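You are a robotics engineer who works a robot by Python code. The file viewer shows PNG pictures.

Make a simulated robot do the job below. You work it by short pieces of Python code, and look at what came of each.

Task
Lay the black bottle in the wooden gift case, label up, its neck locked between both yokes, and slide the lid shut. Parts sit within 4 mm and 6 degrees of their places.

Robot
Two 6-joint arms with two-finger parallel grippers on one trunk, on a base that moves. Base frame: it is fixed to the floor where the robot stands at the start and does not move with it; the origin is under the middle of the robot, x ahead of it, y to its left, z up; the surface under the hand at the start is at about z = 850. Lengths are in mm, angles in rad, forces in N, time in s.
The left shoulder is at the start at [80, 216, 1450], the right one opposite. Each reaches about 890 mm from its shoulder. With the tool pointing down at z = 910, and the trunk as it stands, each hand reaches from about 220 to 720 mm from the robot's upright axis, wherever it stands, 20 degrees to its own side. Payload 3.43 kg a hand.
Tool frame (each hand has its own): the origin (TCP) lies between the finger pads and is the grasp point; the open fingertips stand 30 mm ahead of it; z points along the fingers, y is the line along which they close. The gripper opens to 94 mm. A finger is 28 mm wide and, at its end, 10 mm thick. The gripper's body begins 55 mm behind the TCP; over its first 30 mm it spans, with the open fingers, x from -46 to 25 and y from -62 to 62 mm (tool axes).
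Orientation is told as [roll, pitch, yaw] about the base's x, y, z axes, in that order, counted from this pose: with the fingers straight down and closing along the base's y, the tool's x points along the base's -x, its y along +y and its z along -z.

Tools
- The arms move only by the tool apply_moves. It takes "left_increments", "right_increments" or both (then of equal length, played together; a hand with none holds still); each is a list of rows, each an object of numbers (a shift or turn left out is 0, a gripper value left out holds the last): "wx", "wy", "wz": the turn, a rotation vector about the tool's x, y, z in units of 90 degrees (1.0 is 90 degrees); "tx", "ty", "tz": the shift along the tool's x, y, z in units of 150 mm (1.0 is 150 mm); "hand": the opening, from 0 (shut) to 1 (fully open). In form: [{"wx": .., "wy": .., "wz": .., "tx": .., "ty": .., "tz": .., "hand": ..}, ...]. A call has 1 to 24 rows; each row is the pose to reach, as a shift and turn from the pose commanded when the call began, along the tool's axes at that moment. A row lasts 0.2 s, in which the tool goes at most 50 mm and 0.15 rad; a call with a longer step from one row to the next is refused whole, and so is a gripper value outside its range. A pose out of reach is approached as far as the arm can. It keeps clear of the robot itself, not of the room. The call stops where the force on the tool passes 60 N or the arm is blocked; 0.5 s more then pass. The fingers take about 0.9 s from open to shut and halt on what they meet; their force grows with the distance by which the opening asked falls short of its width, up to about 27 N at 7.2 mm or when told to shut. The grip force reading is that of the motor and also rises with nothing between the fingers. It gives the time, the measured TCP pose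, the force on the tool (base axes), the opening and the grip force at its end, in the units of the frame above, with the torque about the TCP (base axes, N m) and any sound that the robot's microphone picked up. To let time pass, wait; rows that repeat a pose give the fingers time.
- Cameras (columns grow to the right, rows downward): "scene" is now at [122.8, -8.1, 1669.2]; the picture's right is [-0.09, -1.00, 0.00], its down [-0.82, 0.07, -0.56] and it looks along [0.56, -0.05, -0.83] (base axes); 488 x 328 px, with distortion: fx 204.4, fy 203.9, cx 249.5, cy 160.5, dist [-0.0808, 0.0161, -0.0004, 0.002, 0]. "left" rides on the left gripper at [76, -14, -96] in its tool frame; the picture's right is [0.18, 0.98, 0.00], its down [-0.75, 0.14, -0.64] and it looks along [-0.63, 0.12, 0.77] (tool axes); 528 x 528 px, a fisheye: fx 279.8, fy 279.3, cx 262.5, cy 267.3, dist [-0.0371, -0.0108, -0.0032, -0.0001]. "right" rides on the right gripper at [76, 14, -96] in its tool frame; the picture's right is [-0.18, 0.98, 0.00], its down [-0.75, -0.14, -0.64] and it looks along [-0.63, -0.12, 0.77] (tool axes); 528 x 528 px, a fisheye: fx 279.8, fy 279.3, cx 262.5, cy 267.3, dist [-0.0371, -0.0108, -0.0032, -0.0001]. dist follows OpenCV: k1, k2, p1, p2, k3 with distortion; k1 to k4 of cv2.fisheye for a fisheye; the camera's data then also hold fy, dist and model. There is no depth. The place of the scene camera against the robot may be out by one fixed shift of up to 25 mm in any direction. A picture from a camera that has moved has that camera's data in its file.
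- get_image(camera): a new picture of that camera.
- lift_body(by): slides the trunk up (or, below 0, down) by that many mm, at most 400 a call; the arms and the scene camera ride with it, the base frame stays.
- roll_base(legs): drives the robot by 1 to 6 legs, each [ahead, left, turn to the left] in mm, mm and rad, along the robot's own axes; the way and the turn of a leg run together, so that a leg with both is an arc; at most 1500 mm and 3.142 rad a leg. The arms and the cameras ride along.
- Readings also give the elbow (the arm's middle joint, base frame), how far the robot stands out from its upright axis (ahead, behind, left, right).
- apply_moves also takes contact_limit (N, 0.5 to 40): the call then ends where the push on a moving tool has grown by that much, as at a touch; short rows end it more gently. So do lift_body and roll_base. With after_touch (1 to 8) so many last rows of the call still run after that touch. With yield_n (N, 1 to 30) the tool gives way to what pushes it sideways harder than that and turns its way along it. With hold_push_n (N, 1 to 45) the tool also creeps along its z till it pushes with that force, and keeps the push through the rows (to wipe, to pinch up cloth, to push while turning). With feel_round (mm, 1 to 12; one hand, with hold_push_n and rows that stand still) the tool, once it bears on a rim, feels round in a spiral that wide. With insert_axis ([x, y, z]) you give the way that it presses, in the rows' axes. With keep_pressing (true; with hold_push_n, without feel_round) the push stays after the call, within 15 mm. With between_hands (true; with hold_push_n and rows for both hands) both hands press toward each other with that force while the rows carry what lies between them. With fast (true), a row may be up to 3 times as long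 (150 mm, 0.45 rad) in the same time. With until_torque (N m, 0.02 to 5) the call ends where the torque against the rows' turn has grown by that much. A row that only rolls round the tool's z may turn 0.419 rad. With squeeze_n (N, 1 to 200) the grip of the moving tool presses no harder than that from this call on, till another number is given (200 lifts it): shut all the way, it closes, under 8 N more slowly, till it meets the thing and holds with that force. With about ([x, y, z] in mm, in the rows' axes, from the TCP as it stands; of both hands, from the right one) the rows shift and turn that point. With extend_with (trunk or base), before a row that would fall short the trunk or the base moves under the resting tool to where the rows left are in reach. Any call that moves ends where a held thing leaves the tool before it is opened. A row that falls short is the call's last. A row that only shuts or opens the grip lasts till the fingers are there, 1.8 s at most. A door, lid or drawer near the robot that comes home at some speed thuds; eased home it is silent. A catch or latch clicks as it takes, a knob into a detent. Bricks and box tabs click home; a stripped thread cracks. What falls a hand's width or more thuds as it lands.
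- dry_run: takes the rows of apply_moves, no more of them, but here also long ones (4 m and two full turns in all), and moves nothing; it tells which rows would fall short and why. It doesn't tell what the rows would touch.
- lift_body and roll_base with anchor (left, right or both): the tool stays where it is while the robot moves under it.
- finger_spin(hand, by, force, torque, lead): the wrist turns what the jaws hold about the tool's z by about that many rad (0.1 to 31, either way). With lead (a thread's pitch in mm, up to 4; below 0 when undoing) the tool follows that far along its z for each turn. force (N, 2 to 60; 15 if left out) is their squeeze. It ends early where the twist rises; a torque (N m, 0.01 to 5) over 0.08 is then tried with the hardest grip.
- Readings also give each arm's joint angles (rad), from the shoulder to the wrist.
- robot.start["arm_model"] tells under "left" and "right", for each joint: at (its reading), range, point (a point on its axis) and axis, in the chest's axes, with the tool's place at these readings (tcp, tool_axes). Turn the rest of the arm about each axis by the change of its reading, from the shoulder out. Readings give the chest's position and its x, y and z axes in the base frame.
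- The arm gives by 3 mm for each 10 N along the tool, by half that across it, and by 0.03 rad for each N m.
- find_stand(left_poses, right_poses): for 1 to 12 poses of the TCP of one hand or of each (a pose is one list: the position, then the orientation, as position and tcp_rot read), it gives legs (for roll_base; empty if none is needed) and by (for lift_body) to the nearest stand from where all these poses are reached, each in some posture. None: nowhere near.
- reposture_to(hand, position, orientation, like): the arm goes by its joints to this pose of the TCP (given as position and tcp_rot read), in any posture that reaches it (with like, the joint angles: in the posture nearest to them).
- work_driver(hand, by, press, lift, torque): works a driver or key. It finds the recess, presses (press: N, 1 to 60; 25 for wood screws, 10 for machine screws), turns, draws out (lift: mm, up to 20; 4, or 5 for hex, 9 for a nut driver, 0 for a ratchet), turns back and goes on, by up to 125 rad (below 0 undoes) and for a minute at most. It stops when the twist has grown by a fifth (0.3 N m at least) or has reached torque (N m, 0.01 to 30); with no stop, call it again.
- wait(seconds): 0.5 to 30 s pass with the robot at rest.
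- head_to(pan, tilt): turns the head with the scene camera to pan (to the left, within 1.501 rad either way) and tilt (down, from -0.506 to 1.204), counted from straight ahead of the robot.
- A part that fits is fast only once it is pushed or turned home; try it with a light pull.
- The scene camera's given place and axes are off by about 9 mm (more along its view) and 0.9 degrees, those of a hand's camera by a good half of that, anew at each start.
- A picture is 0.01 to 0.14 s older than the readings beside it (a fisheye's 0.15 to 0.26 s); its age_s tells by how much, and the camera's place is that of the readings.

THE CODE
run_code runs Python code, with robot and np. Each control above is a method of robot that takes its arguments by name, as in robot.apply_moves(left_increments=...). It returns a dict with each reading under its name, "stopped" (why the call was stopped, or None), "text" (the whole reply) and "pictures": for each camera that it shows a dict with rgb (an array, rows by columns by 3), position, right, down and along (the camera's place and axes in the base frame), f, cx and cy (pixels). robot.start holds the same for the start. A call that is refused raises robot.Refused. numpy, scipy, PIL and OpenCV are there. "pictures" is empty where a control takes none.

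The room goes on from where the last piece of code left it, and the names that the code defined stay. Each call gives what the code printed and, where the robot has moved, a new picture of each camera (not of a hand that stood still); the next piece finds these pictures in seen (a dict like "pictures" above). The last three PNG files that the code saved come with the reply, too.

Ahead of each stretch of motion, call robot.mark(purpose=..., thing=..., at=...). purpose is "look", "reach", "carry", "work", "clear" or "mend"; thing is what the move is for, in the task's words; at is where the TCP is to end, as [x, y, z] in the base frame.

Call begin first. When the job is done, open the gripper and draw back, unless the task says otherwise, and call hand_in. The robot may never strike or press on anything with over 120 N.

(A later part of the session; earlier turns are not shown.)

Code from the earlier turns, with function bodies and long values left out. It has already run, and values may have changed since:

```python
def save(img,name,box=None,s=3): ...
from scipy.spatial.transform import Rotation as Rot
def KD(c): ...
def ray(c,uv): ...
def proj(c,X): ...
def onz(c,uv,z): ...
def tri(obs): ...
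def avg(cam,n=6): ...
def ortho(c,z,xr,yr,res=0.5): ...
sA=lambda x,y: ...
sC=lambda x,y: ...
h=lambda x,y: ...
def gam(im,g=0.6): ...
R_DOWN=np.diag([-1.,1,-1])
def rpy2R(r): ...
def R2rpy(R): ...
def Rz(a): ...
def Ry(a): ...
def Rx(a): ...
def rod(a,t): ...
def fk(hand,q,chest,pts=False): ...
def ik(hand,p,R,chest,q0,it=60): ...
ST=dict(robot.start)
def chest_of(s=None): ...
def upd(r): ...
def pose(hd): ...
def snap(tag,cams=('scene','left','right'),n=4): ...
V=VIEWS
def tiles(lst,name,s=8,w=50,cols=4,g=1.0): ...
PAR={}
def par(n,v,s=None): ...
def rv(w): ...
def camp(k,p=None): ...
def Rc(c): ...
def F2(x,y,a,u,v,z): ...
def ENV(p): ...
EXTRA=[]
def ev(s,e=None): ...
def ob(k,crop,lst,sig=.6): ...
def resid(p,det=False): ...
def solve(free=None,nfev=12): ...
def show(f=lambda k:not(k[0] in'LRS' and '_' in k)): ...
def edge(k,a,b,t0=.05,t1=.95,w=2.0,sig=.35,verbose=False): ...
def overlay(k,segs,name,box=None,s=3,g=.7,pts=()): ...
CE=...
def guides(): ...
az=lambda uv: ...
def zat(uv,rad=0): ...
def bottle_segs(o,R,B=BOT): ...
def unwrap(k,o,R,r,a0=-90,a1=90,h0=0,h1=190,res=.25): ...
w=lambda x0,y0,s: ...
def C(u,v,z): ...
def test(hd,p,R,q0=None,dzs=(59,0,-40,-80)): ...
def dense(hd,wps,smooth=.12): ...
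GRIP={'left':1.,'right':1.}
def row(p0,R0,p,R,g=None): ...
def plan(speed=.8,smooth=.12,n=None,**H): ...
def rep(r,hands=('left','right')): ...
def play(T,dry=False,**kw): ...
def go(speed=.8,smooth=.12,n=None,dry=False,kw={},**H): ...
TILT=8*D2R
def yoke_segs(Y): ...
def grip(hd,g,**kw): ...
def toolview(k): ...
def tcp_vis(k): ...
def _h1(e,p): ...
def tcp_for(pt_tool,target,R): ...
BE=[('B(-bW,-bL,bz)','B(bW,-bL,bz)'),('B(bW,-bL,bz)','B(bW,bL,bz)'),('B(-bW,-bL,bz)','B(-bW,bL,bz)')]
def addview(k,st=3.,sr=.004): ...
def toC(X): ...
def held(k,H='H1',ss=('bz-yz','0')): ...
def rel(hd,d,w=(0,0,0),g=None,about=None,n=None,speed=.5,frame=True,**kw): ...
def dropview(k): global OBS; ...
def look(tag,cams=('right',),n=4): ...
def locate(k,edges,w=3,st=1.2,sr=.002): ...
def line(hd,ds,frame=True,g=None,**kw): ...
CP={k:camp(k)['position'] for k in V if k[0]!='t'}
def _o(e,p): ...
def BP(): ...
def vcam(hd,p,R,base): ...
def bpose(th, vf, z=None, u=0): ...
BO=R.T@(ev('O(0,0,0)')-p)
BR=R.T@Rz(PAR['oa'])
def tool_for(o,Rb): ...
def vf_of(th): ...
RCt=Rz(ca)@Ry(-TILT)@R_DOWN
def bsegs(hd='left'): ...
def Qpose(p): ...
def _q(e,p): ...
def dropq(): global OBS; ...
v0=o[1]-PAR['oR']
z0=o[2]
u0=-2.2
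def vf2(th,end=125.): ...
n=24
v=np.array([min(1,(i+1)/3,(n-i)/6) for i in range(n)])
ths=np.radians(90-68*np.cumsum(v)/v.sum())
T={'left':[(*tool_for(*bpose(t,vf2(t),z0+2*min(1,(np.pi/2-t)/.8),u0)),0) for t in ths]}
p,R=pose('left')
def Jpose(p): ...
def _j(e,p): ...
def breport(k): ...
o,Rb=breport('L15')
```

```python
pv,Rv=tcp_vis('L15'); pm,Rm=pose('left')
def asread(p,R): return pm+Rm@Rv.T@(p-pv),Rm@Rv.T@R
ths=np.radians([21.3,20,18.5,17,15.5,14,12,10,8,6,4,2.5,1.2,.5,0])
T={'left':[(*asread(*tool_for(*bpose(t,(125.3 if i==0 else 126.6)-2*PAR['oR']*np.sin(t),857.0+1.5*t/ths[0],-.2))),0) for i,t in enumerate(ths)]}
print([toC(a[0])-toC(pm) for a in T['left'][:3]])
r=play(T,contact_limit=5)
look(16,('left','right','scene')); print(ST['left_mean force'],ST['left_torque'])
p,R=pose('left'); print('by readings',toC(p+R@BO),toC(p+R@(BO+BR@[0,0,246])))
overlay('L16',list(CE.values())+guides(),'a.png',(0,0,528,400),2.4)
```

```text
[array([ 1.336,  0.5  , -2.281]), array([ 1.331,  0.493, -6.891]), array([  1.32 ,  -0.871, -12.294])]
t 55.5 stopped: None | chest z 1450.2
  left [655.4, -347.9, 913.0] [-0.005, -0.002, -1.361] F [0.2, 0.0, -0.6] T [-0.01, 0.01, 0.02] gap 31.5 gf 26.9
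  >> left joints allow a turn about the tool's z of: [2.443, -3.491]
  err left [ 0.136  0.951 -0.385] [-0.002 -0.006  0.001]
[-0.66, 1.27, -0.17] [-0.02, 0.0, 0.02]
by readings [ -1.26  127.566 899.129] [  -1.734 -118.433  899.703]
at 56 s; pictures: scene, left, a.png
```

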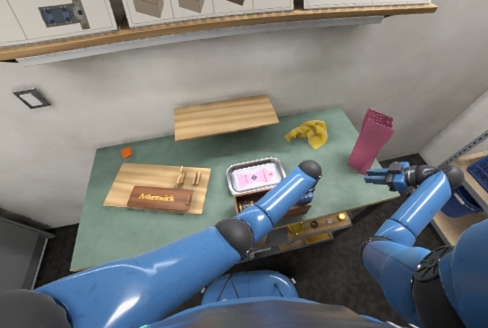

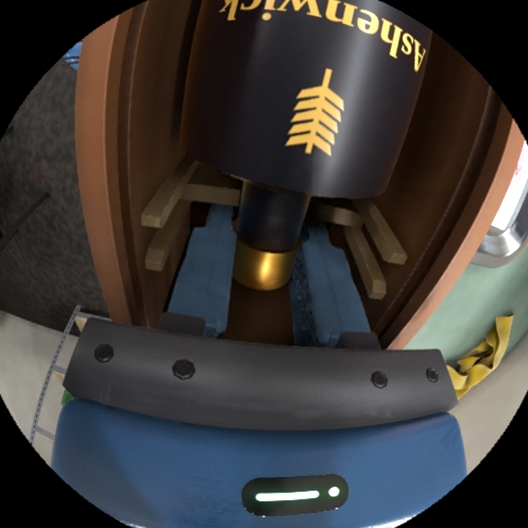

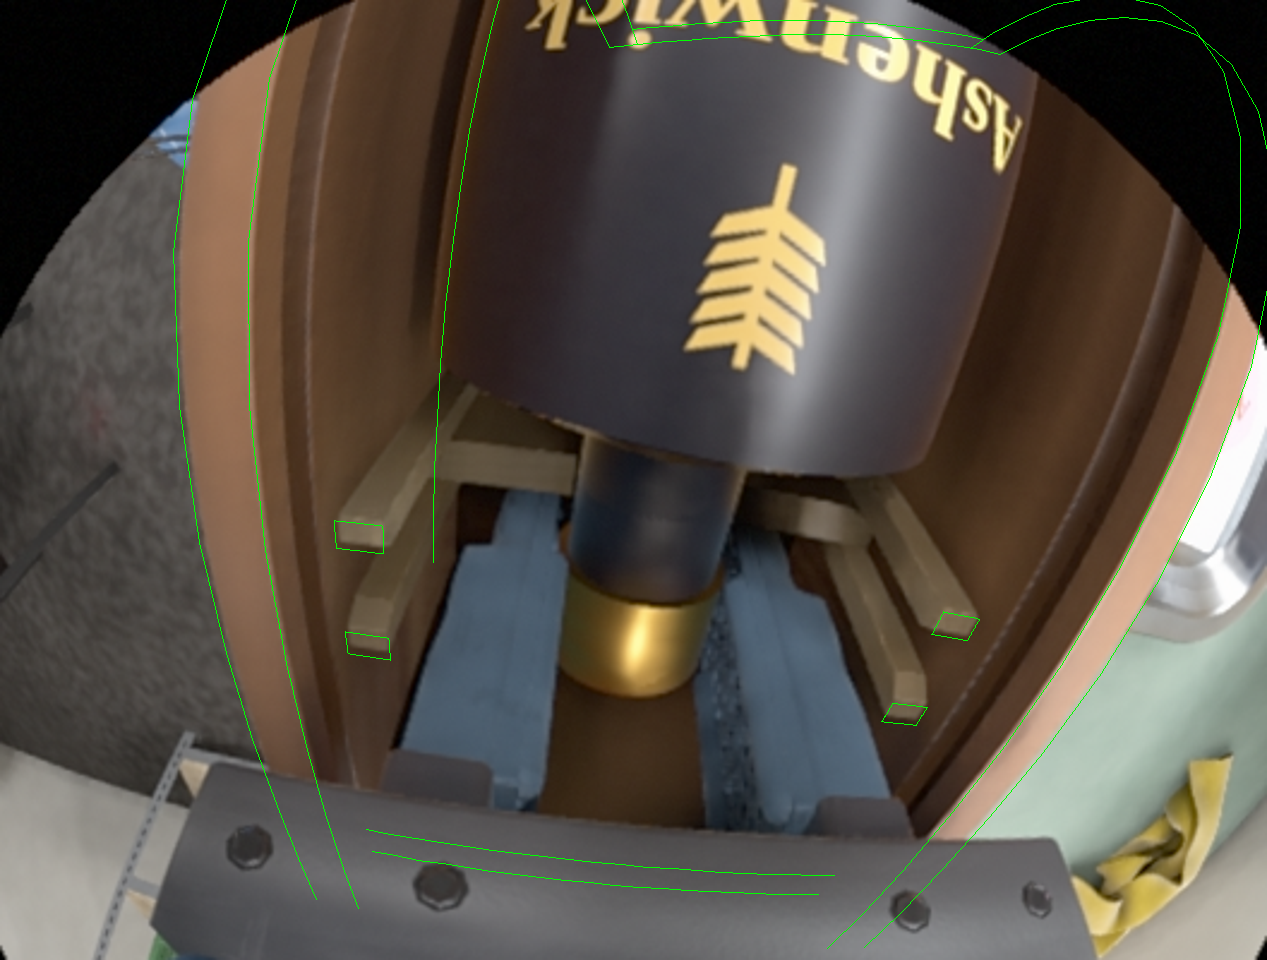

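```python
addview('L16',2,.003)
ob('L16',(0,0,2.4),[('C(-cwi+gd/2,gv+gg+gw/2,gz)',360,533),('C(-cwi+gd/2,gv-gg-gw/2,gz)',369,641),('C(cwi-gd/2,gv+gg+gw/2,gz)',955,622),('C(cwi-gd/2,gv-gg-gw/2,gz)',905,710)],1)
locate('L16',[('no',.17,.36),('ni',.17,.36),('fo',.1,.28),('fi',.1,.28)],w=2.5,st=2,sr=.003)
PAR['jl']=0;PAR['jy']=.3;PAR['jp']=0
o,Rb=breport('L16')
LY=[(f'C(-36,gv{s}yT,yz)',f'C(36,gv{s}yT,yz)') for s in'-+']
overlay('L16',list(CE.values())+bottle_segs(o,Rb,BP())+guides()+LY,'a.png',(100,100,450,350),3.5,.6)
```

```text
cost 198.9176188127187 n 6302
cost 199.08077825933273 n 6337
L16_t0=-0.2(0.2)  L16_r0=-0.0020(0.0022)  L16_t1=-0.2(0.3)  L16_r1=-0.0005(0.0024)  L16_t2=0.6(0.1)  L16_r2=0.0018(0.0018)
[[0.79, -0.3], [0.48, -0.02], [0.31, 0.3], [-0.14, 0.16], [0.08, 0.15], [-0.05, 0.1], [-0.09, 0.23], [0.09, 0.21]]
tcp [   0.022 -104.783  911.467] reading [  -1.211 -105.113  913.   ] axes [[-0.004  0.004  1.   ]
 [-1.    -0.    -0.004]
 [ 0.    -1.     0.004]]
foot low [ -0.083 127.72  857.887] foot top [ -0.359 128.002 936.624] cap low [  -0.133 -118.193  882.535] neck [ -0.193 -83.138 898.01 ] tip corner [  -0.153 -118.88   881.513]
at 56 s; pictures: a.png
```

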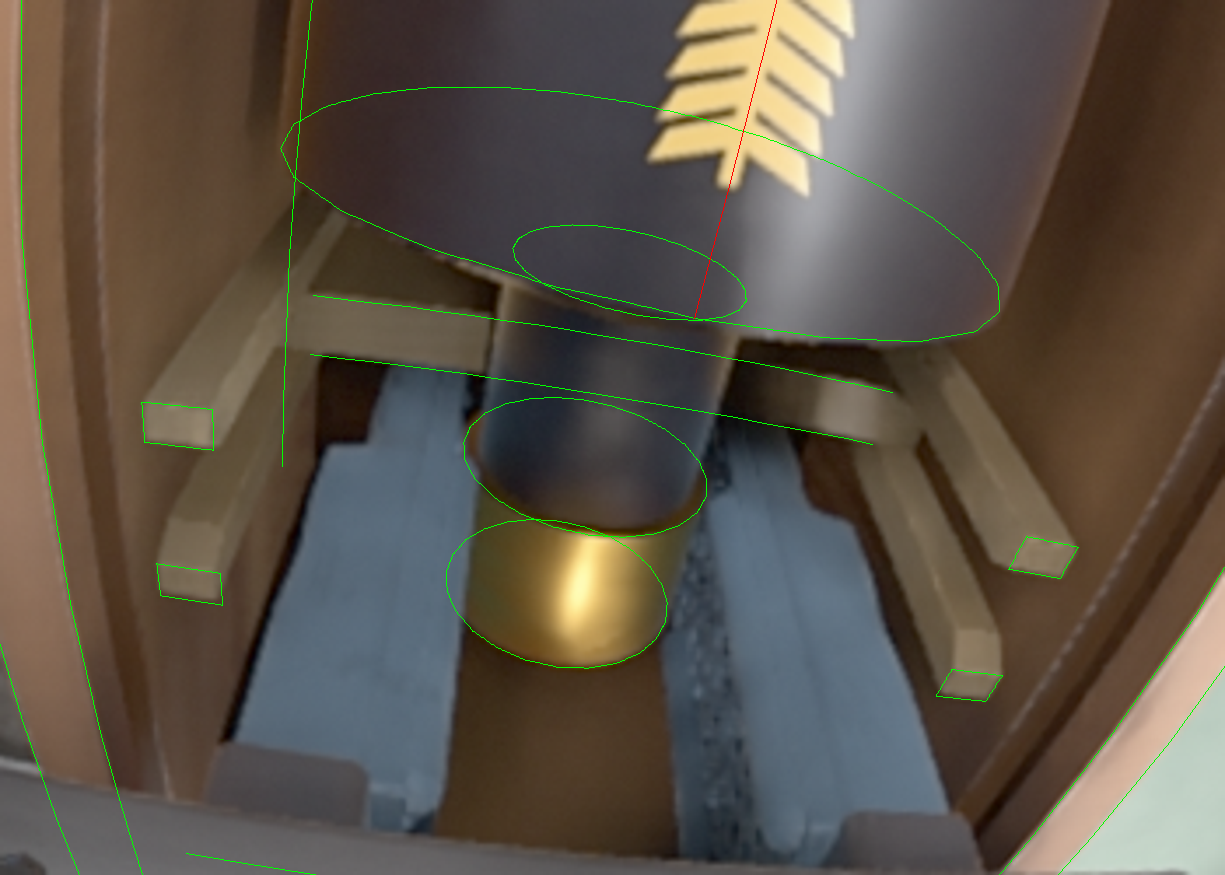

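```python
r=line('left',[[0,-1,-.2],[0,-1.8,-.3]],contact_limit=8)
p0,R0_=pose('left')
robot.mark(purpose='clear',thing='black bottle',at=[float(x) for x in p0+[0,0,95]])
r=grip('left',.41)
RY2=Rz(PAR['y2a'])@Ry(-TILT)@R_DOWN
g2=ev('Y2(21,0,kz+4)')-30*RY2[:,2]; print(g2)
r=go(left=[(p0+[0,0,95],R0_)],speed=.6)
look(17,('left',))
overlay('L17',list(CE.values())+guides(),'a.png',(100,0,450,300),3.5,.6)
p1=pose('left')[0]
T=plan(left=[([720,-60,1015],Rz(-.55)@Ry(-TILT/2)@R_DOWN),(g2+[0,0,50],RY2,.41)],smooth=.2)
play(T,dry=True)
```

```text
t 56.8 stopped: None | chest z 1449.4
  left [655.5, -348.3, 913.0] [-0.003, 0.0, -1.361] F [0.6, 3.7, 2.8] T [-0.02, -0.03, 0.02] gap 31.5 gf 26.5
  >> left joints allow a turn about the tool's z of: [2.443, -3.491]
  err left [-0.277  1.36   0.3  ] [ 0.002 -0.002  0.   ]
t 59.2 stopped: None | chest z 1448.8
  left [655.2, -348.4, 911.1] [-0.005, -0.002, -1.362] F [-0.2, -0.3, 0.5] T [0.01, 0.01, -0.05] gap 38.4 gf 0.0
  >> left_mean force: [-0.07, -0.08, -0.85]
  >> right_mean force: [0.14, 0.07, 0.17]
  >> left joints allow a turn about the tool's z of: [2.443, -3.491]
[793.711 139.673 910.476]
t 60.6 stopped: None | chest z 1448.8
  left [656.1, -349.7, 1007.2] [-0.003, -0.004, -1.362] F [-0.2, -1.6, 0.0] T [0.03, 0.0, -0.03] gap 38.4 gf 0.0
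  >> left joints allow a turn about the tool's z of: [2.443, -3.491]
  err left [ 0.6 -1.4 -0.8] [-0.004 -0.001 -0.001]
every row is in reach
at 61 s; pictures: scene, left, a.png
```

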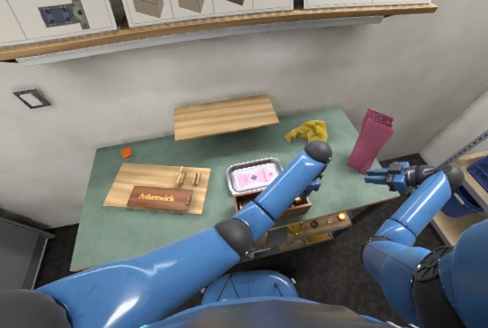

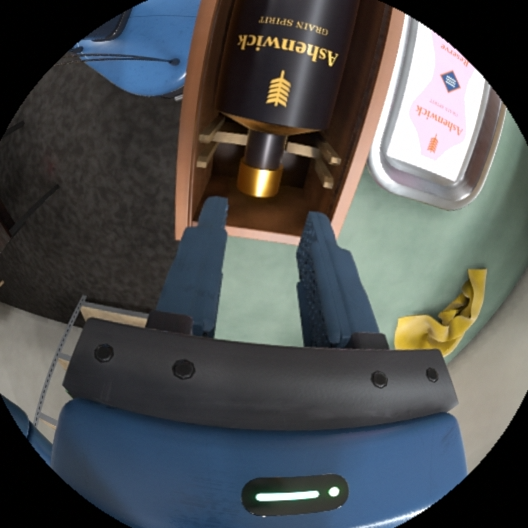

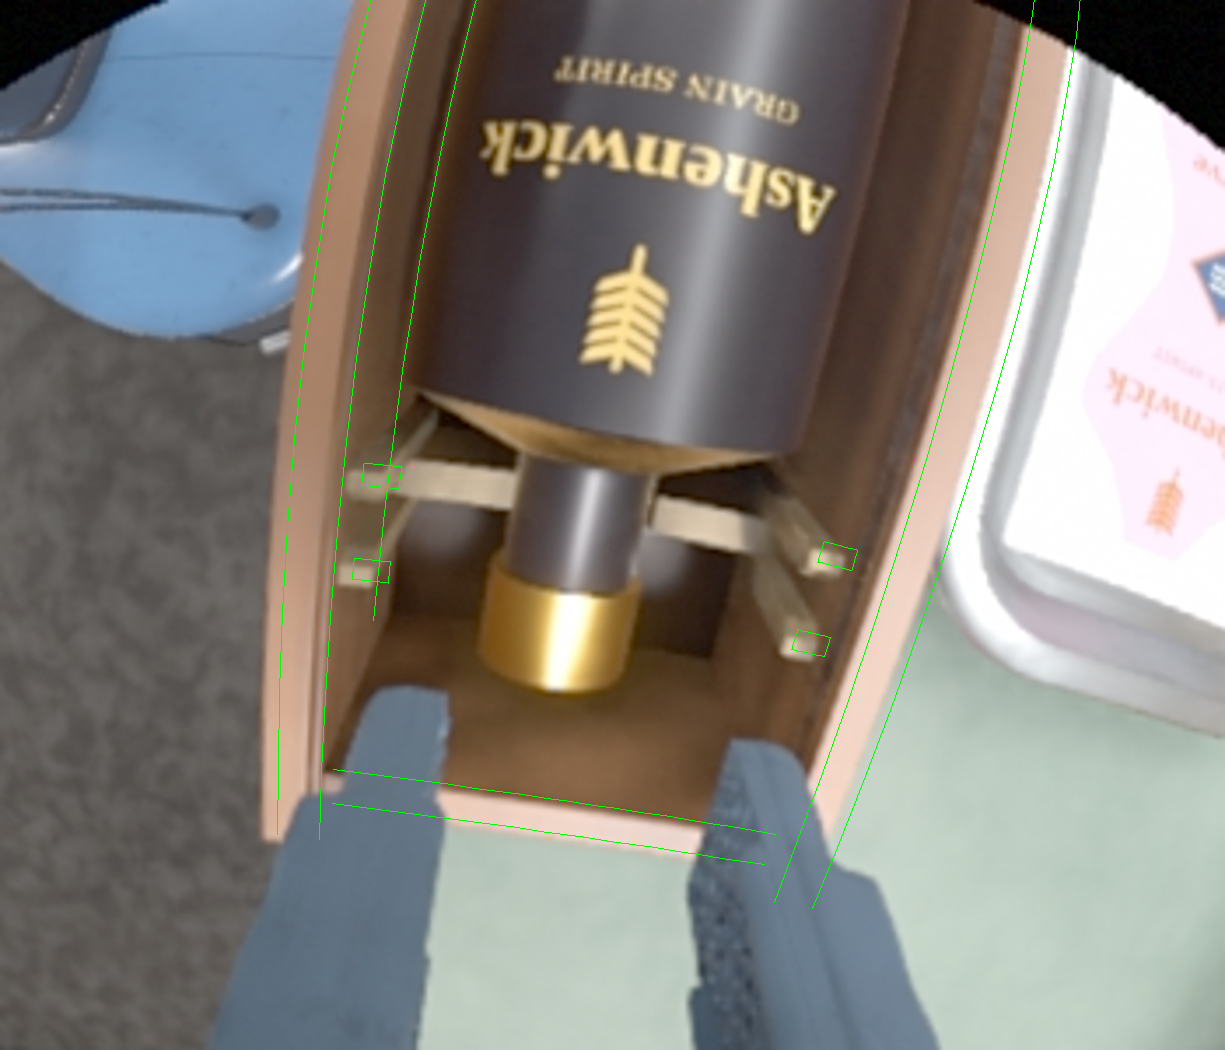

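```python
addview('L17',2.5,.003); CP['L17']=camp('L17')['position']
ob('L17',(100,0,3.5),[('C(-cwi+gd/2,gv+gg+gw/2,gz)',368,482),('C(-cwi+gd/2,gv-gg-gw/2,gz)',357,574),('C(cwi-gd/2,gv+gg+gw/2,gz)',824,561),('C(cwi-gd/2,gv-gg-gw/2,gz)',798,648),('C(-cW,-cL,cz)',262,840)],1)
solve(lambda n:n.startswith('L17_'))
locate('L17',[('no',.02,.4),('ni',.04,.3),('fo',.06,.2),('fi',.08,.5),('ri',.3,.78),('ro',.3,.78)],w=2,st=2.5,sr=.003)
for n,v,s in(('qu',0,3),('qv',126,5),('qz',897.5,1),('qth',0,.004),('ql',0,.02),('qr',0,.1)): par(n,v,s)
ob('L17',(100,0,3.5),[('Q(0,oR,oh1)',642,246),('Q(0,oR,oh2)',616,372),("QS('L17',0,orc,ohn)",573,595),("QS('L17',0,orc,oht)",559,690),('Q(oa4,oR,oh4)',484,121),('Q(-oa4,oR,oh4)',836,188)],.6)
solve(lambda n:n[0]=='q'); show(lambda n:n[0]=='q')
robot.mark(purpose='reach',thing='upper yoke',at=[float(x) for x in g2])
r=play(T); look(18,('left','scene'))
YE=[((f'Y2({a},{s}yT,yz)',f'Y2({b},{s}yT,yz)'),.1,.9) for s in'-+' for a,b in(('-yW','-yr'),('yr','yW'))]+[((f'Y2({s}yW,-yT,yz)',f'Y2({s}yW,yT,yz)'),.25,.75) for s in'-+']
overlay('L18',yoke_segs('Y2')+BE,'a.png',(100,20,420,270),4,1)
overlay('S18',list(CE.values()),'b.png',(225,170,320,235),12,.7)
```

```text
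cost 221.99636446625826 n 6347
cost 232.46294096671744 n 6750
cost 232.46067312919493 n 6751
L17_t0=1.5(0.5)  L17_r0=-0.0033(0.0026)  L17_t1=1.7(0.5)  L17_r1=-0.0021(0.0028)  L17_t2=-1.2(0.2)  L17_r2=0.0049(0.0016)
[[-0.42, -0.72], [-0.15, 0.04], [0.46, -0.35], [0.13, -0.17], [0.35, -0.65], [-0.01, 0.16], [-0.07, 0.07], [-0.31, 0.14], [0.37, 0.08], [0.34, 0.16], [-0.44, 0.22]]
cost 233.32833082155676 n 6763
qu=-2.6(0.9)  qv=125.6(0.2)  qz=897.8(0.7)  qth=0.0003(0.0031)  ql=0.0158(0.0043)  qr=0.0690(0.0122)
t 64.7 stopped: None | chest z 1448.8
  left [792.6, 141.2, 961.9] [0.002, -0.134, -0.078] F [0.6, 0.1, -0.7] T [0.05, 0.0, 0.01] gap 38.4 gf 0.0
  >> left joints allow a turn about the tool's z of: [2.618, -3.142]
  err left [-1.111  1.527  1.424] [0.002 0.005 0.003]
at 65 s; pictures: scene, left, a.png, b.png
```

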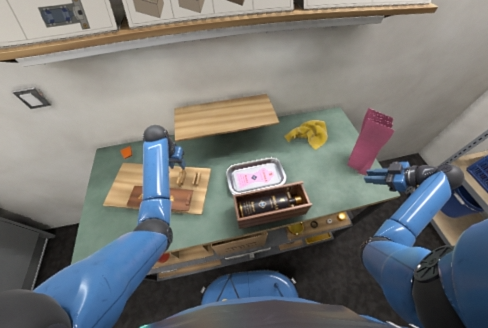

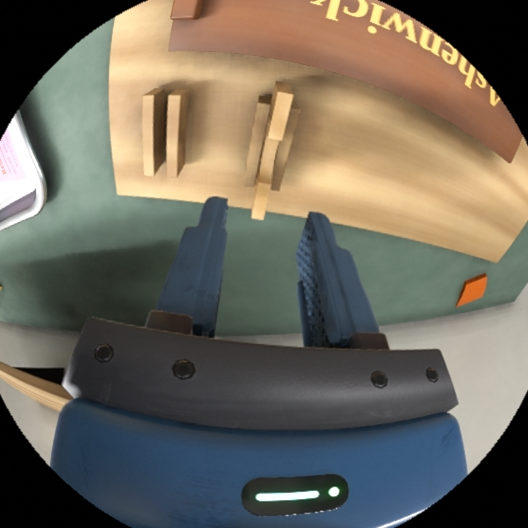

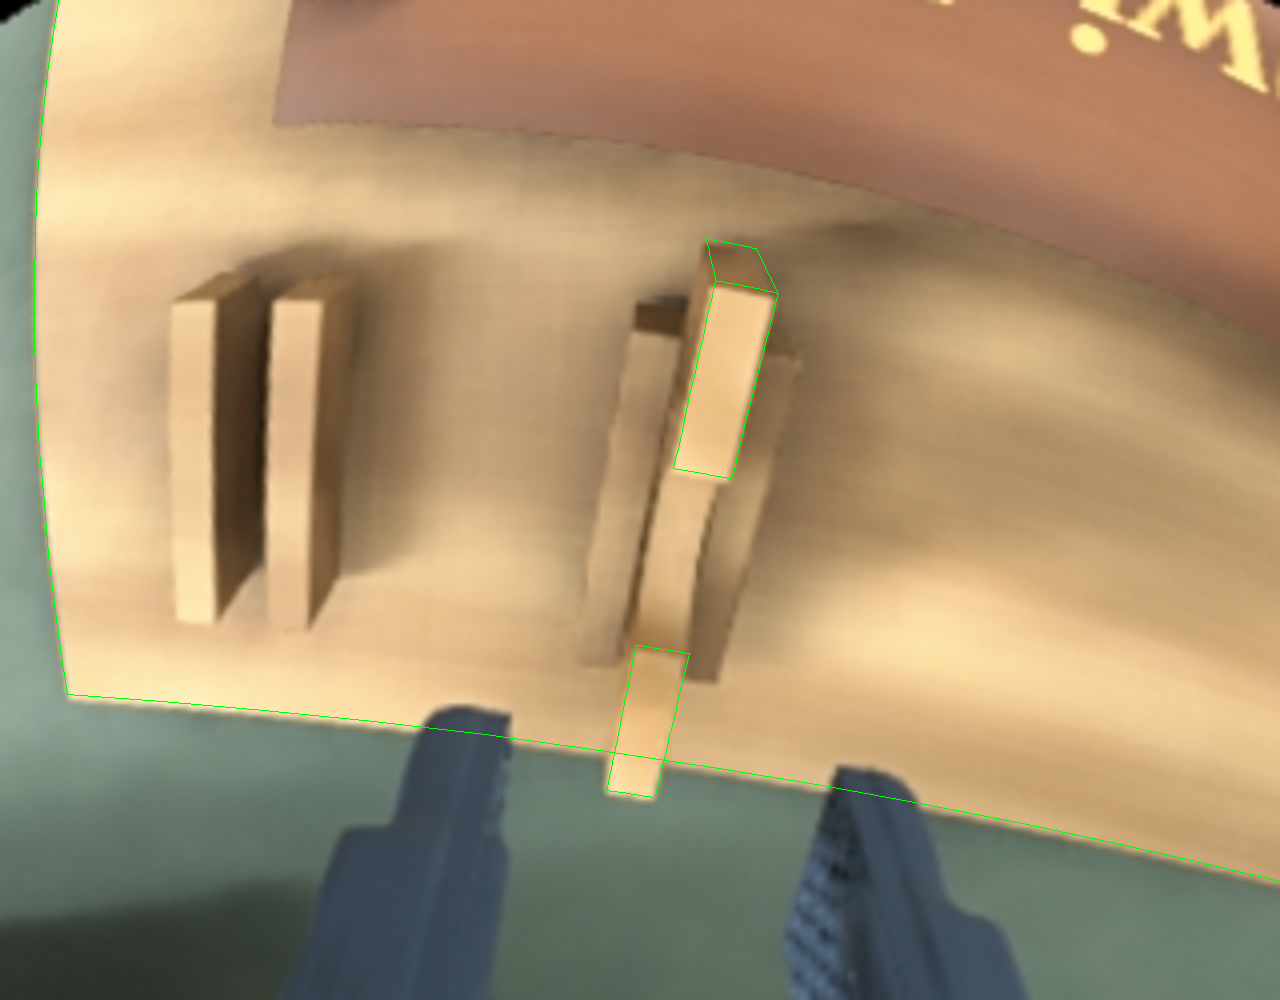

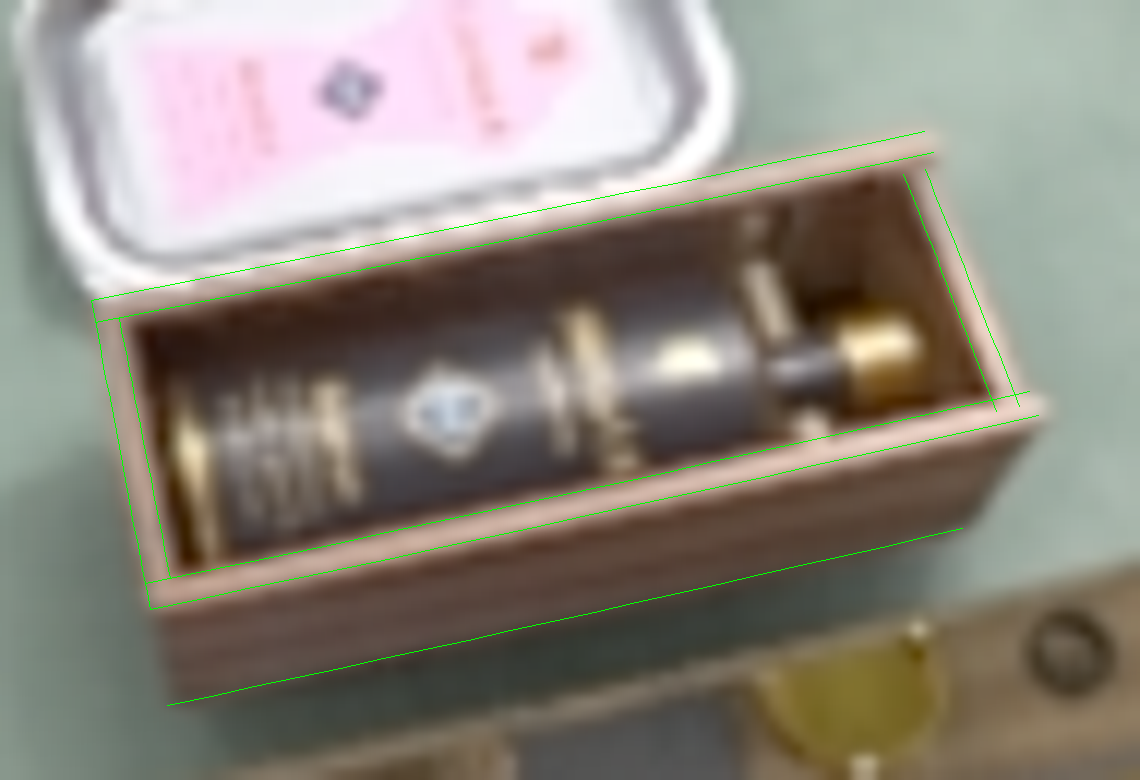

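```python
for s in(1,-1):
    edge('L17',f"QS('L17',{s},oR,110)",f"QS('L17',{s},oR,ohb-4)",w=2.5,verbose=True)
    edge('L17',f"QS('L17',{s},orc,ohn+2)",f"QS('L17',{s},orc,oht-3)",w=2,verbose=True)
solve(lambda n:n[0]=='q'); show(lambda n:n[0]=='q'); print([(ex,np.round(d,1)) for k,ex,d in resid(PAR,True) if ex[0]=='Q'])
sil=[(f"QS('L17',{s},oR,80)",f"QS('L17',{s},oR,ohb)") for s in(1,-1)]
overlay('L17',bottle_segs(*Qpose(PAR),BP())+sil,'a.png',(200,0,380,210),5.5,.55)
keep={k:PAR[k] for k in PAR if k[0]=='q'}
PAR.update(qu=0,ql=0,qr=0)
overlay('L17',bottle_segs(*Qpose(PAR),BP())+sil,'b.png',(200,0,380,210),5.5,.55)
PAR.update(keep)
```

```text
L17 QS('L17',1,oR,110) QS('L17',1,oR,ohb-4) 32 / 80 1.62 0.58
no edge L17 QS('L17',1,orc,ohn+2) QS('L17',1,orc,oht-3)
L17 QS('L17',-1,oR,110) QS('L17',-1,oR,ohb-4) 80 / 80 1.16 0.4
no edge L17 QS('L17',-1,orc,ohn+2) QS('L17',-1,orc,oht-3)
cost 240.76370265810084 n 6875
qu=-4.2(0.4)  qv=125.7(0.2)  qz=898.3(0.6)  qth=-0.0007(0.0030)  ql=0.0211(0.0028)  qr=0.0452(0.0060)
[('Q(0,oR,oh1)', array([0. , 0.2])), ('Q(0,oR,oh2)', array([ 0.5, -0.1])), ("QS('L17',0,orc,ohn)", array([-0.4,  0.1])), ("QS('L17',0,orc,oht)", array([-1.1,  0. ])), ('Q(oa4,oR,oh4)', array([-0.1,  0.3])), ('Q(-oa4,oR,oh4)', array([-0.5, -1.2])), ("QS('L17',1,oR,110)-QS('L17',1,oR,ohb-4)", array([0.2, 0.4])), ("QS('L17',-1,oR,110)-QS('L17',-1,oR,ohb-4)", array([0. , 0.5]))]
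at 65 s; pictures: a.png, b.png
```

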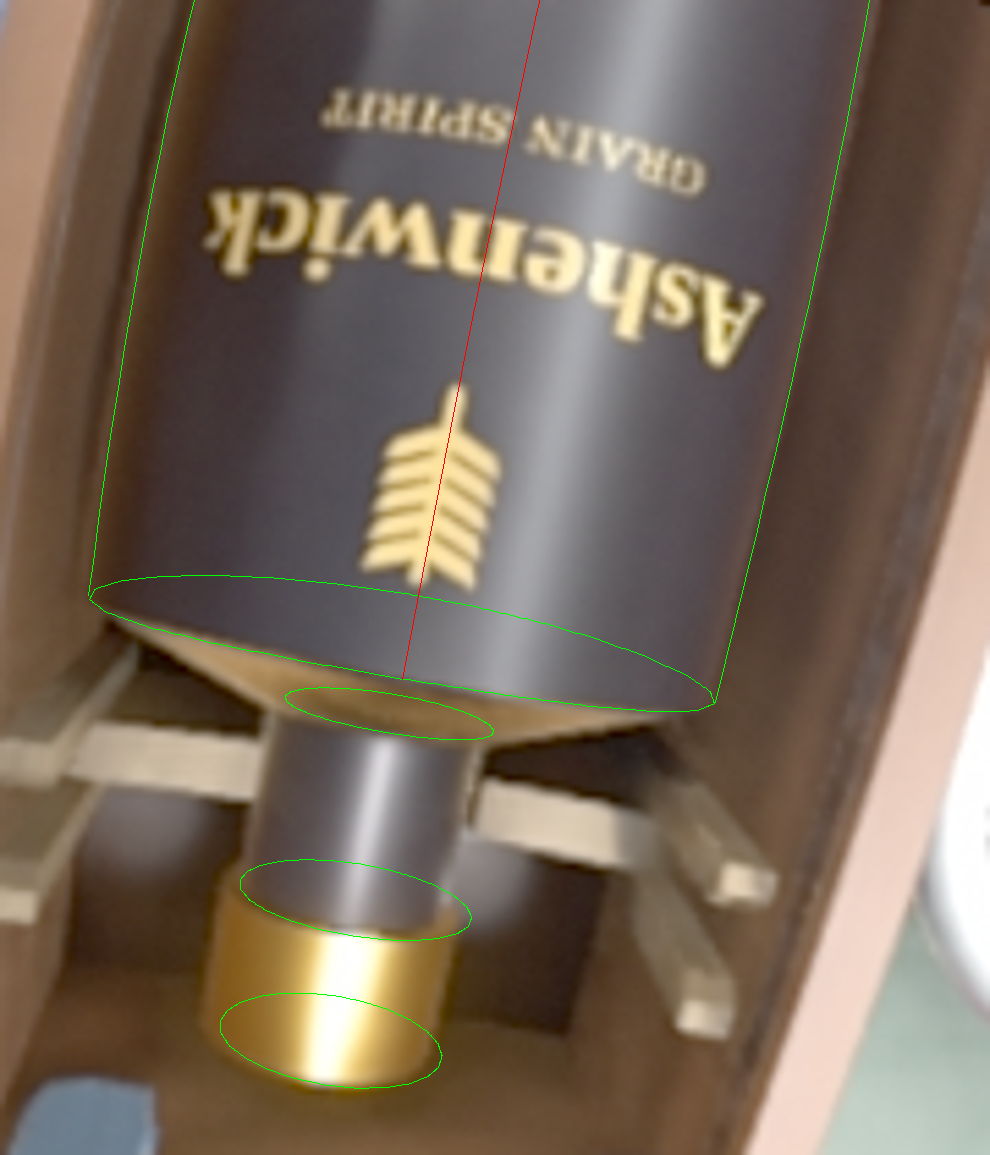

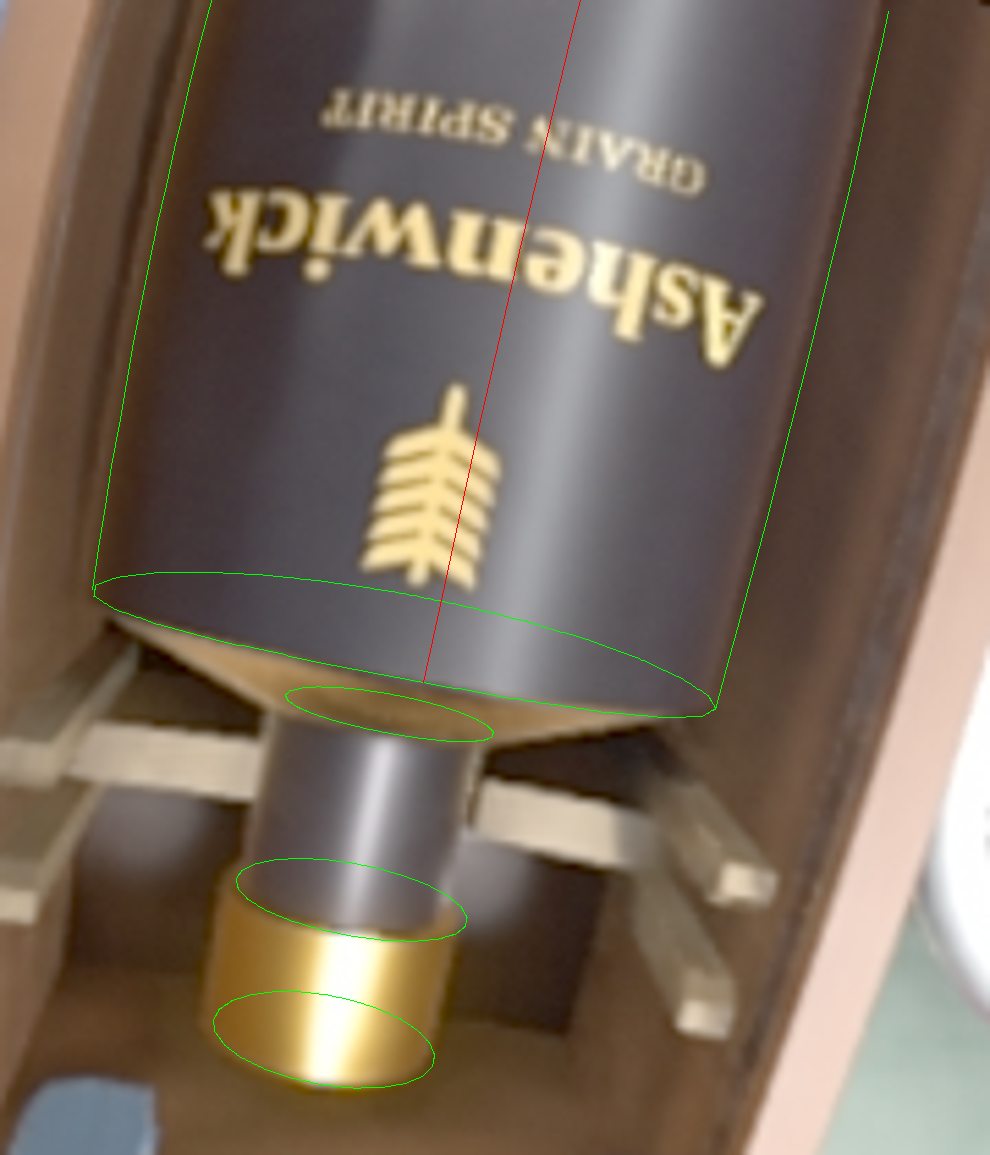

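```python
dropq()
locate('L18',YE+[(BE[0],.45,.95),(BE[1],.02,.15),(BE[1],.45,.9),(('LD(lW,-lL,lz)','LD(lW,lL,lz)'),.02,.95)],w=2.5,st=2,sr=.003)
def aim(hd,k,p,R):
    pv,Rv=tcp_vis(k); pm,Rm=pose(hd); return pm+Rm@Rv.T@(np.array(p)-pv),Rm@Rv.T@R
print(tcp_vis('L18')[0])
r=go(left=[(*aim('left','L18',g2,RY2),.25)],speed=.5)
if not r['stopped'] and np.linalg.norm(ST['left_force'])<4: r=grip('left',0)
snap(19,('left',))
overlay('L19',yoke_segs('Y2')+BE,'a.png',(100,60,400,280),4,1)
```

```text
cost 237.61529003270306 n 7129
cost 238.570120086787 n 7131
L18_t0=-0.6(0.4)  L18_r0=-0.0020(0.0016)  L18_t1=0.6(0.3)  L18_r1=0.0024(0.0023)  L18_t2=0.6(0.3)  L18_r2=0.0005(0.0011)
[[0.12, 0.14], [-0.07, 0.28], [-0.15, 0.07], [0.13, 0.3], [-0.14, 0.06], [-0.04, 0.11], [-0.02, 0.14], [0.13, 0.14], [0.12, 0.55]]
[792.494 140.674 961.931]
t 66.3 stopped: None | chest z 1448.8
  left [795.0, 138.3, 912.0] [0.004, -0.144, -0.081] F [0.3, 0.1, 5.4] T [-0.03, 0.06, -0.02] gap 23.3 gf 0.0
  >> left joints allow a turn about the tool's z of: [2.618, -3.142]
  err left [ 1.092 -2.132  1.257] [-0.001 -0.003  0.002]
at 66 s; pictures: scene, left, a.png
```

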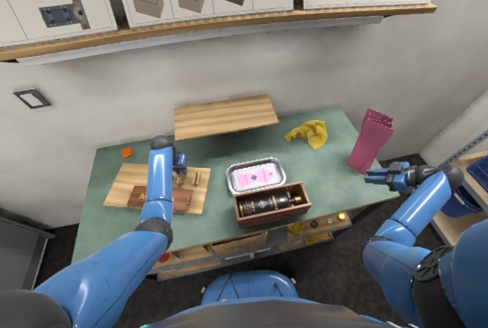

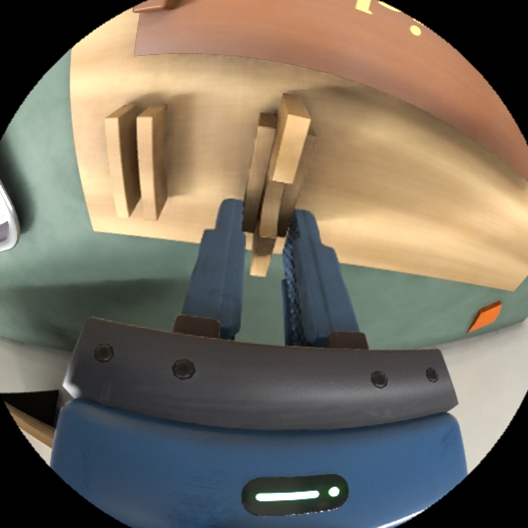

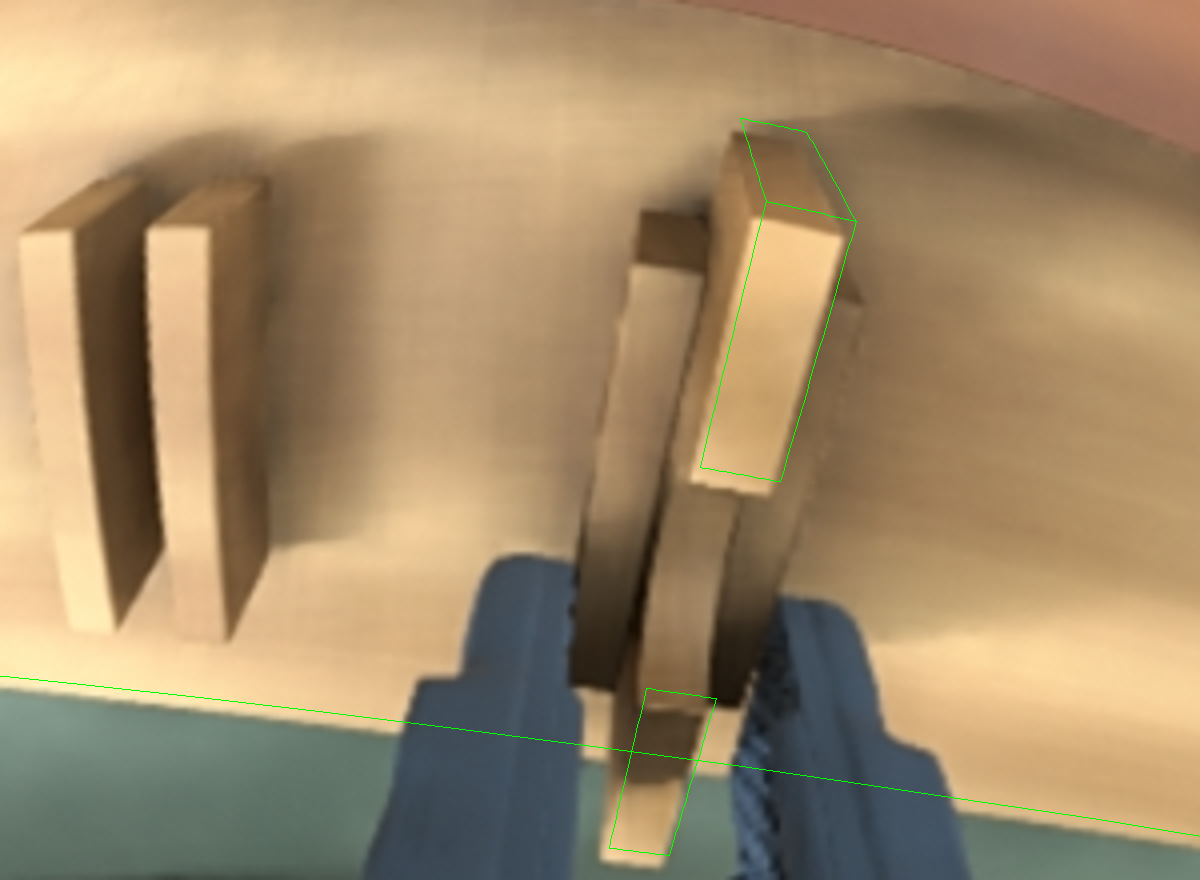

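```python
p,R=pose('left')
r=upd(robot.apply_moves(left_increments=[row(p,R,p+[0,0,3],R),row(p,R,p+[0,0,3],R,0)])); GRIP['left']=0; rep(r,['left'])
look(20,('left',)); print(ST['left_mean force'])
addview('L20',2,.003)
for i in range(3): PAR[f'L20_t{i}']=0
overlay('L20',yoke_segs('Y2')+BE,'a.png',(60,40,400,280),3.5,1)
```

```text
t 67.2 stopped: None | chest z 1449.6
  left [795.6, 138.8, 914.0] [0.005, -0.143, -0.08] F [1.0, 0.7, 0.1] T [-0.03, 0.0, 0.03] gap 7.3 gf 26.9
  >> left joints allow a turn about the tool's z of: [2.618, -3.142]
[-0.03, 0.18, -0.18]
at 68 s; pictures: scene, left, a.png
```

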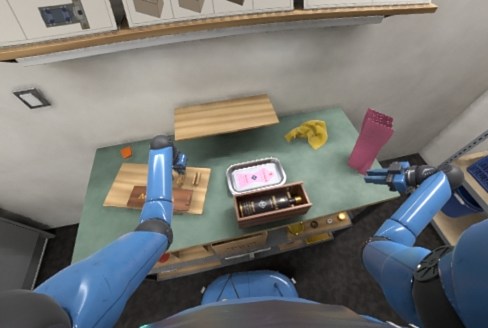

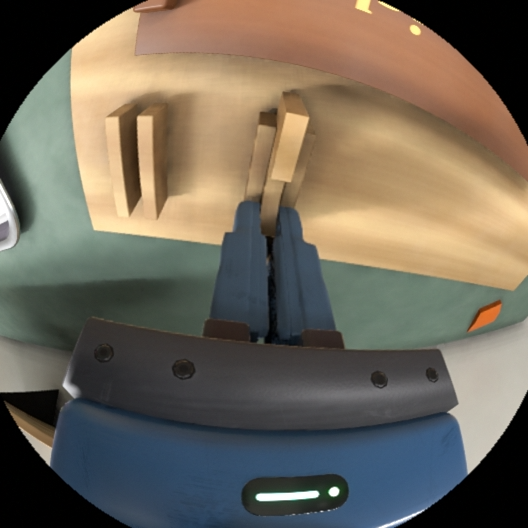

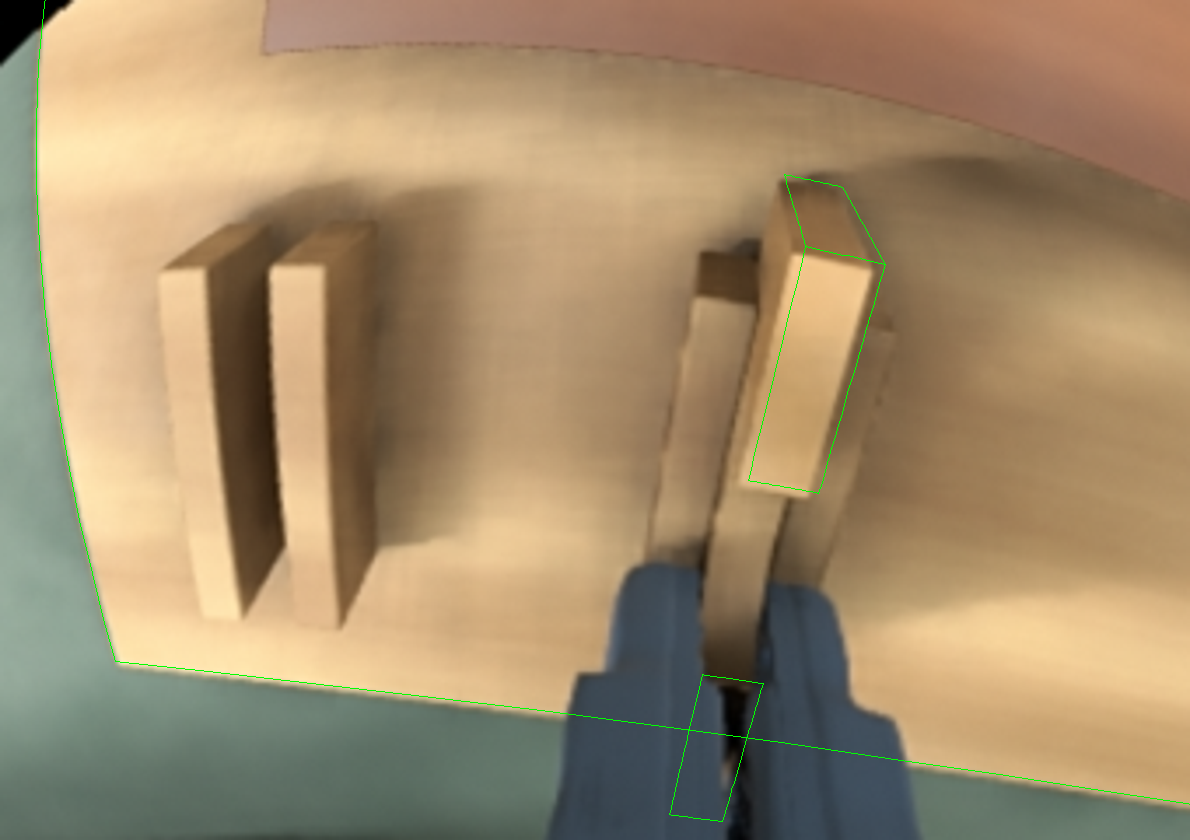

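```python
locate('L20',[(BE[0],.5,.95),(BE[1],.02,.15),(BE[1],.4,.9),(('LD(lW,-lL,lz)','LD(lW,lL,lz)'),.02,.8)],w=3,st=2,sr=.003)
p,R=tcp_vis('L20'); YO=R.T@(ev('Y2(0,0,yz)')-p); YO[1]=0; YR=Ry(np.arctan2((R.T@Rz(PAR['y2a']))[2,0],-(R.T@Rz(PAR['y2a']))[0,0]))@R_DOWN; print(p,YO,YR,R.T@Rz(PAR['y2a']))
YH=PAR['yz']-PAR['bz']; print(YH)
HO=np.array([640,-140,1100.]); HR=Rz(.06)@Rx(-np.pi/2)
RL_=HR@YR.T; PL_=HO-RL_@YO
Rrel=Rx(np.pi).T@Ry(-TILT)@R_DOWN
RR_=HR@Rrel; PR_=HO+HR@[10,0,-YH+14]-30*RR_[:,2]
test('left',PL_,RL_,[0,0,0,2,1,-1,0],(0,)); test('right',PR_,RR_,None,(0,)); test('right',PR_-45*RR_[:,2],RR_,None,(0,))
p0,R0_=pose('left')
T1=plan(left=[(p0+[0,0,55],R0_),(PL_,RL_)],smooth=.05,speed=.72)
T=plan(right=[([665,-420,1085],Rot.from_matrix([pose('right')[1],RR_]).mean().as_matrix()),(PR_-45*RR_[:,2],RR_,.33)],n=len(T1['left']),smooth=.2); T.update(T1)
for a,b in zip(T['left'],T['right']): print(a[0],b[0])
play(T,dry=True)
pr,Rr=pose('right')
print(robot.dry_run(left_increments=[row(p0,R0_,PL_,RL_)]*3,right_increments=[row(pr,Rr,PR_-45*RR_[:,2],RR_),row(pr,Rr,PR_,RR_),row(pr,Rr,C(6,-83.6,1014),RCt)])['text'])
```

```text
cost 239.1732902107 n 7345
cost 242.76170087779147 n 7366
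L20_t0=-1.3(0.3)  L20_r0=-0.0005(0.0023)  L20_t1=-0.2(0.8)  L20_r1=-0.0001(0.0027)  L20_t2=0.1(0.6)  L20_r2=0.0004(0.0015)
[[-0.01, 0.11], [0.0, 0.12], [0.01, 0.6]]
[794.073 138.259 912.356] [19.349  0.    13.09 ] [[-0.99   0.    -0.142]
 [ 0.     1.     0.   ]
 [ 0.142  0.    -0.99 ]] [[-0.99  -0.002 -0.142]
 [-0.002  1.     0.002]
 [ 0.142  0.002 -0.99 ]]
39.12218624355137
left [ 656. -123. 1100.] ['0:0/0.00'] [-0.02 -0.03  0.    1.76  1.55 -1.44  0.16]
right [ 649. -194. 1100.] ['0:0/0.00'] [ 0.16 -0.09  0.    1.82  1.57 -1.56  0.16]
right [ 646. -239. 1100.] ['0:0/0.00'] [ 0.3  -0.08  0.    1.81  1.59 -1.7   0.16]
[795.6   138.8   927.275] [ 685.893 -607.275 1030.525]
[795.433 138.487 953.554] [ 683.879 -589.224 1035.776]
[790.607 129.404 973.279] [ 681.362 -566.661 1042.339]
[781.852 112.929 981.841] [ 678.845 -544.098 1048.902]
[773.012  96.294 990.162] [ 676.328 -521.536 1055.461]
[764.172  79.659 998.483] [ 673.812 -498.985 1061.993]
[ 755.332   63.024 1006.804] [ 671.304 -476.477 1068.405]
[ 746.492   46.389 1015.125] [ 668.816 -454.105 1074.449]
[ 737.652   29.754 1023.446] [ 666.374 -432.02  1079.719]
[ 728.812   13.118 1031.767] [ 663.996 -410.35  1083.862]
[ 719.972   -3.517 1040.088] [ 661.682 -389.095 1086.88 ]
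[ 711.132  -20.152 1048.409] [ 659.414 -368.127 1089.123]
[ 702.292  -36.787 1056.731] [ 657.166 -347.294 1090.998]
[ 693.452  -53.422 1065.052] [ 654.926 -326.505 1092.754]
[ 684.612  -70.057 1073.373] [ 652.687 -305.726 1094.482]
[ 675.772  -86.692 1081.694] [ 650.448 -284.949 1096.207]
[ 666.932 -103.327 1090.015] [ 648.209 -264.172 1097.931]
[ 659.86  -116.635 1096.672] [ 646.418 -247.551 1099.31 ]
[ 656.324 -123.289 1100.   ] [ 645.523 -239.24  1100.   ]
right hand would fall short: row 3, 4, 5, 6, 7, 8, 9, 10, 11, 12, 13, 14, 15, 16, 17, 18, 19 (row 3: joint 5 at its end (1 is at the shoulder); short by 24.0 mm and 0.087 rad; another posture of the arm reaches the last pose; with extend_with the robot looks for a place from which the rows are in reach)
right hand would fall short: row 1, 2, 3 (row 1: joint 5 at its end (1 is at the shoulder); short by 357.0 mm and 1.466 rad; another posture of the arm reaches the last pose; with extend_with the robot looks for a place from which the rows are in reach)
at 68 s; pictures: scene
```

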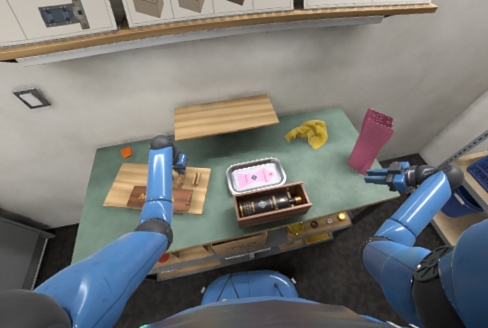

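```python
def jpath(hd,p,R,g=None,m=8,start=None,q0=None,seed=None):
    ch=chest_of(); ps,Rs=start or pose(hd); qa,_,_=ik(hd,ps,Rs,ch,q0 if q0 is not None else ST[hd+'_joint angles']); qb,e1,e2=ik(hd,np.array(p,float),R,ch,seed if seed is not None else qa,150)
    if e1>2 or e2>.01: print('ik short',e1,e2)
    g0=GRIP[hd]; W=[(*fk(hd,qa+(qb-qa)*t,ch),None if g is None else g0+(g-g0)*t) for t in np.arange(1,m)/m]
    W=[(a,Rot.from_matrix(b).as_matrix(),c) for a,b,c in W]
    return W+[(np.array(p,float),R,g)]
T=plan(right=jpath('right',PR_-45*RR_[:,2],RR_,.33),n=len(T1['left']),smooth=.1); T.update(T1)
for a,b in zip(T['left'],T['right']): print(a[0],b[0])
play(T,dry=True)
```

```text
[795.6   138.8   927.275] [ 690.85  -604.349 1028.423]
[795.433 138.487 953.554] [ 698.449 -580.557 1029.544]
[790.607 129.404 973.279] [ 706.347 -551.4   1031.34 ]
[781.852 112.929 981.841] [ 711.99  -523.124 1033.686]
[773.012  96.294 990.162] [ 715.531 -495.859 1036.533]
[764.172  79.659 998.483] [ 717.192 -469.627 1039.819]
[ 755.332   63.024 1006.804] [ 717.161 -444.515 1043.492]
[ 746.492   46.389 1015.125] [ 715.609 -420.513 1047.507]
[ 737.652   29.754 1023.446] [ 712.742 -397.652 1051.811]
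[ 728.812   13.118 1031.767] [ 708.619 -375.974 1056.389]
[ 719.972   -3.517 1040.088] [ 703.526 -355.37  1061.174]
[ 711.132  -20.152 1048.409] [ 697.391 -336.029 1066.178]
[ 702.292  -36.787 1056.731] [ 690.548 -317.666 1071.329]
[ 693.452  -53.422 1065.052] [ 682.912 -300.567 1076.641]
[ 684.612  -70.057 1073.373] [ 674.694 -284.463 1082.07 ]
[ 675.772  -86.692 1081.694] [ 665.98  -269.423 1087.596]
[ 666.932 -103.327 1090.015] [ 656.769 -255.506 1093.217]
[ 659.86  -116.635 1096.672] [ 649.275 -244.653 1097.738]
[ 656.324 -123.289 1100.   ] [ 645.523 -239.24  1100.   ]
every row is in reach
at 68 s; pictures: scene
```

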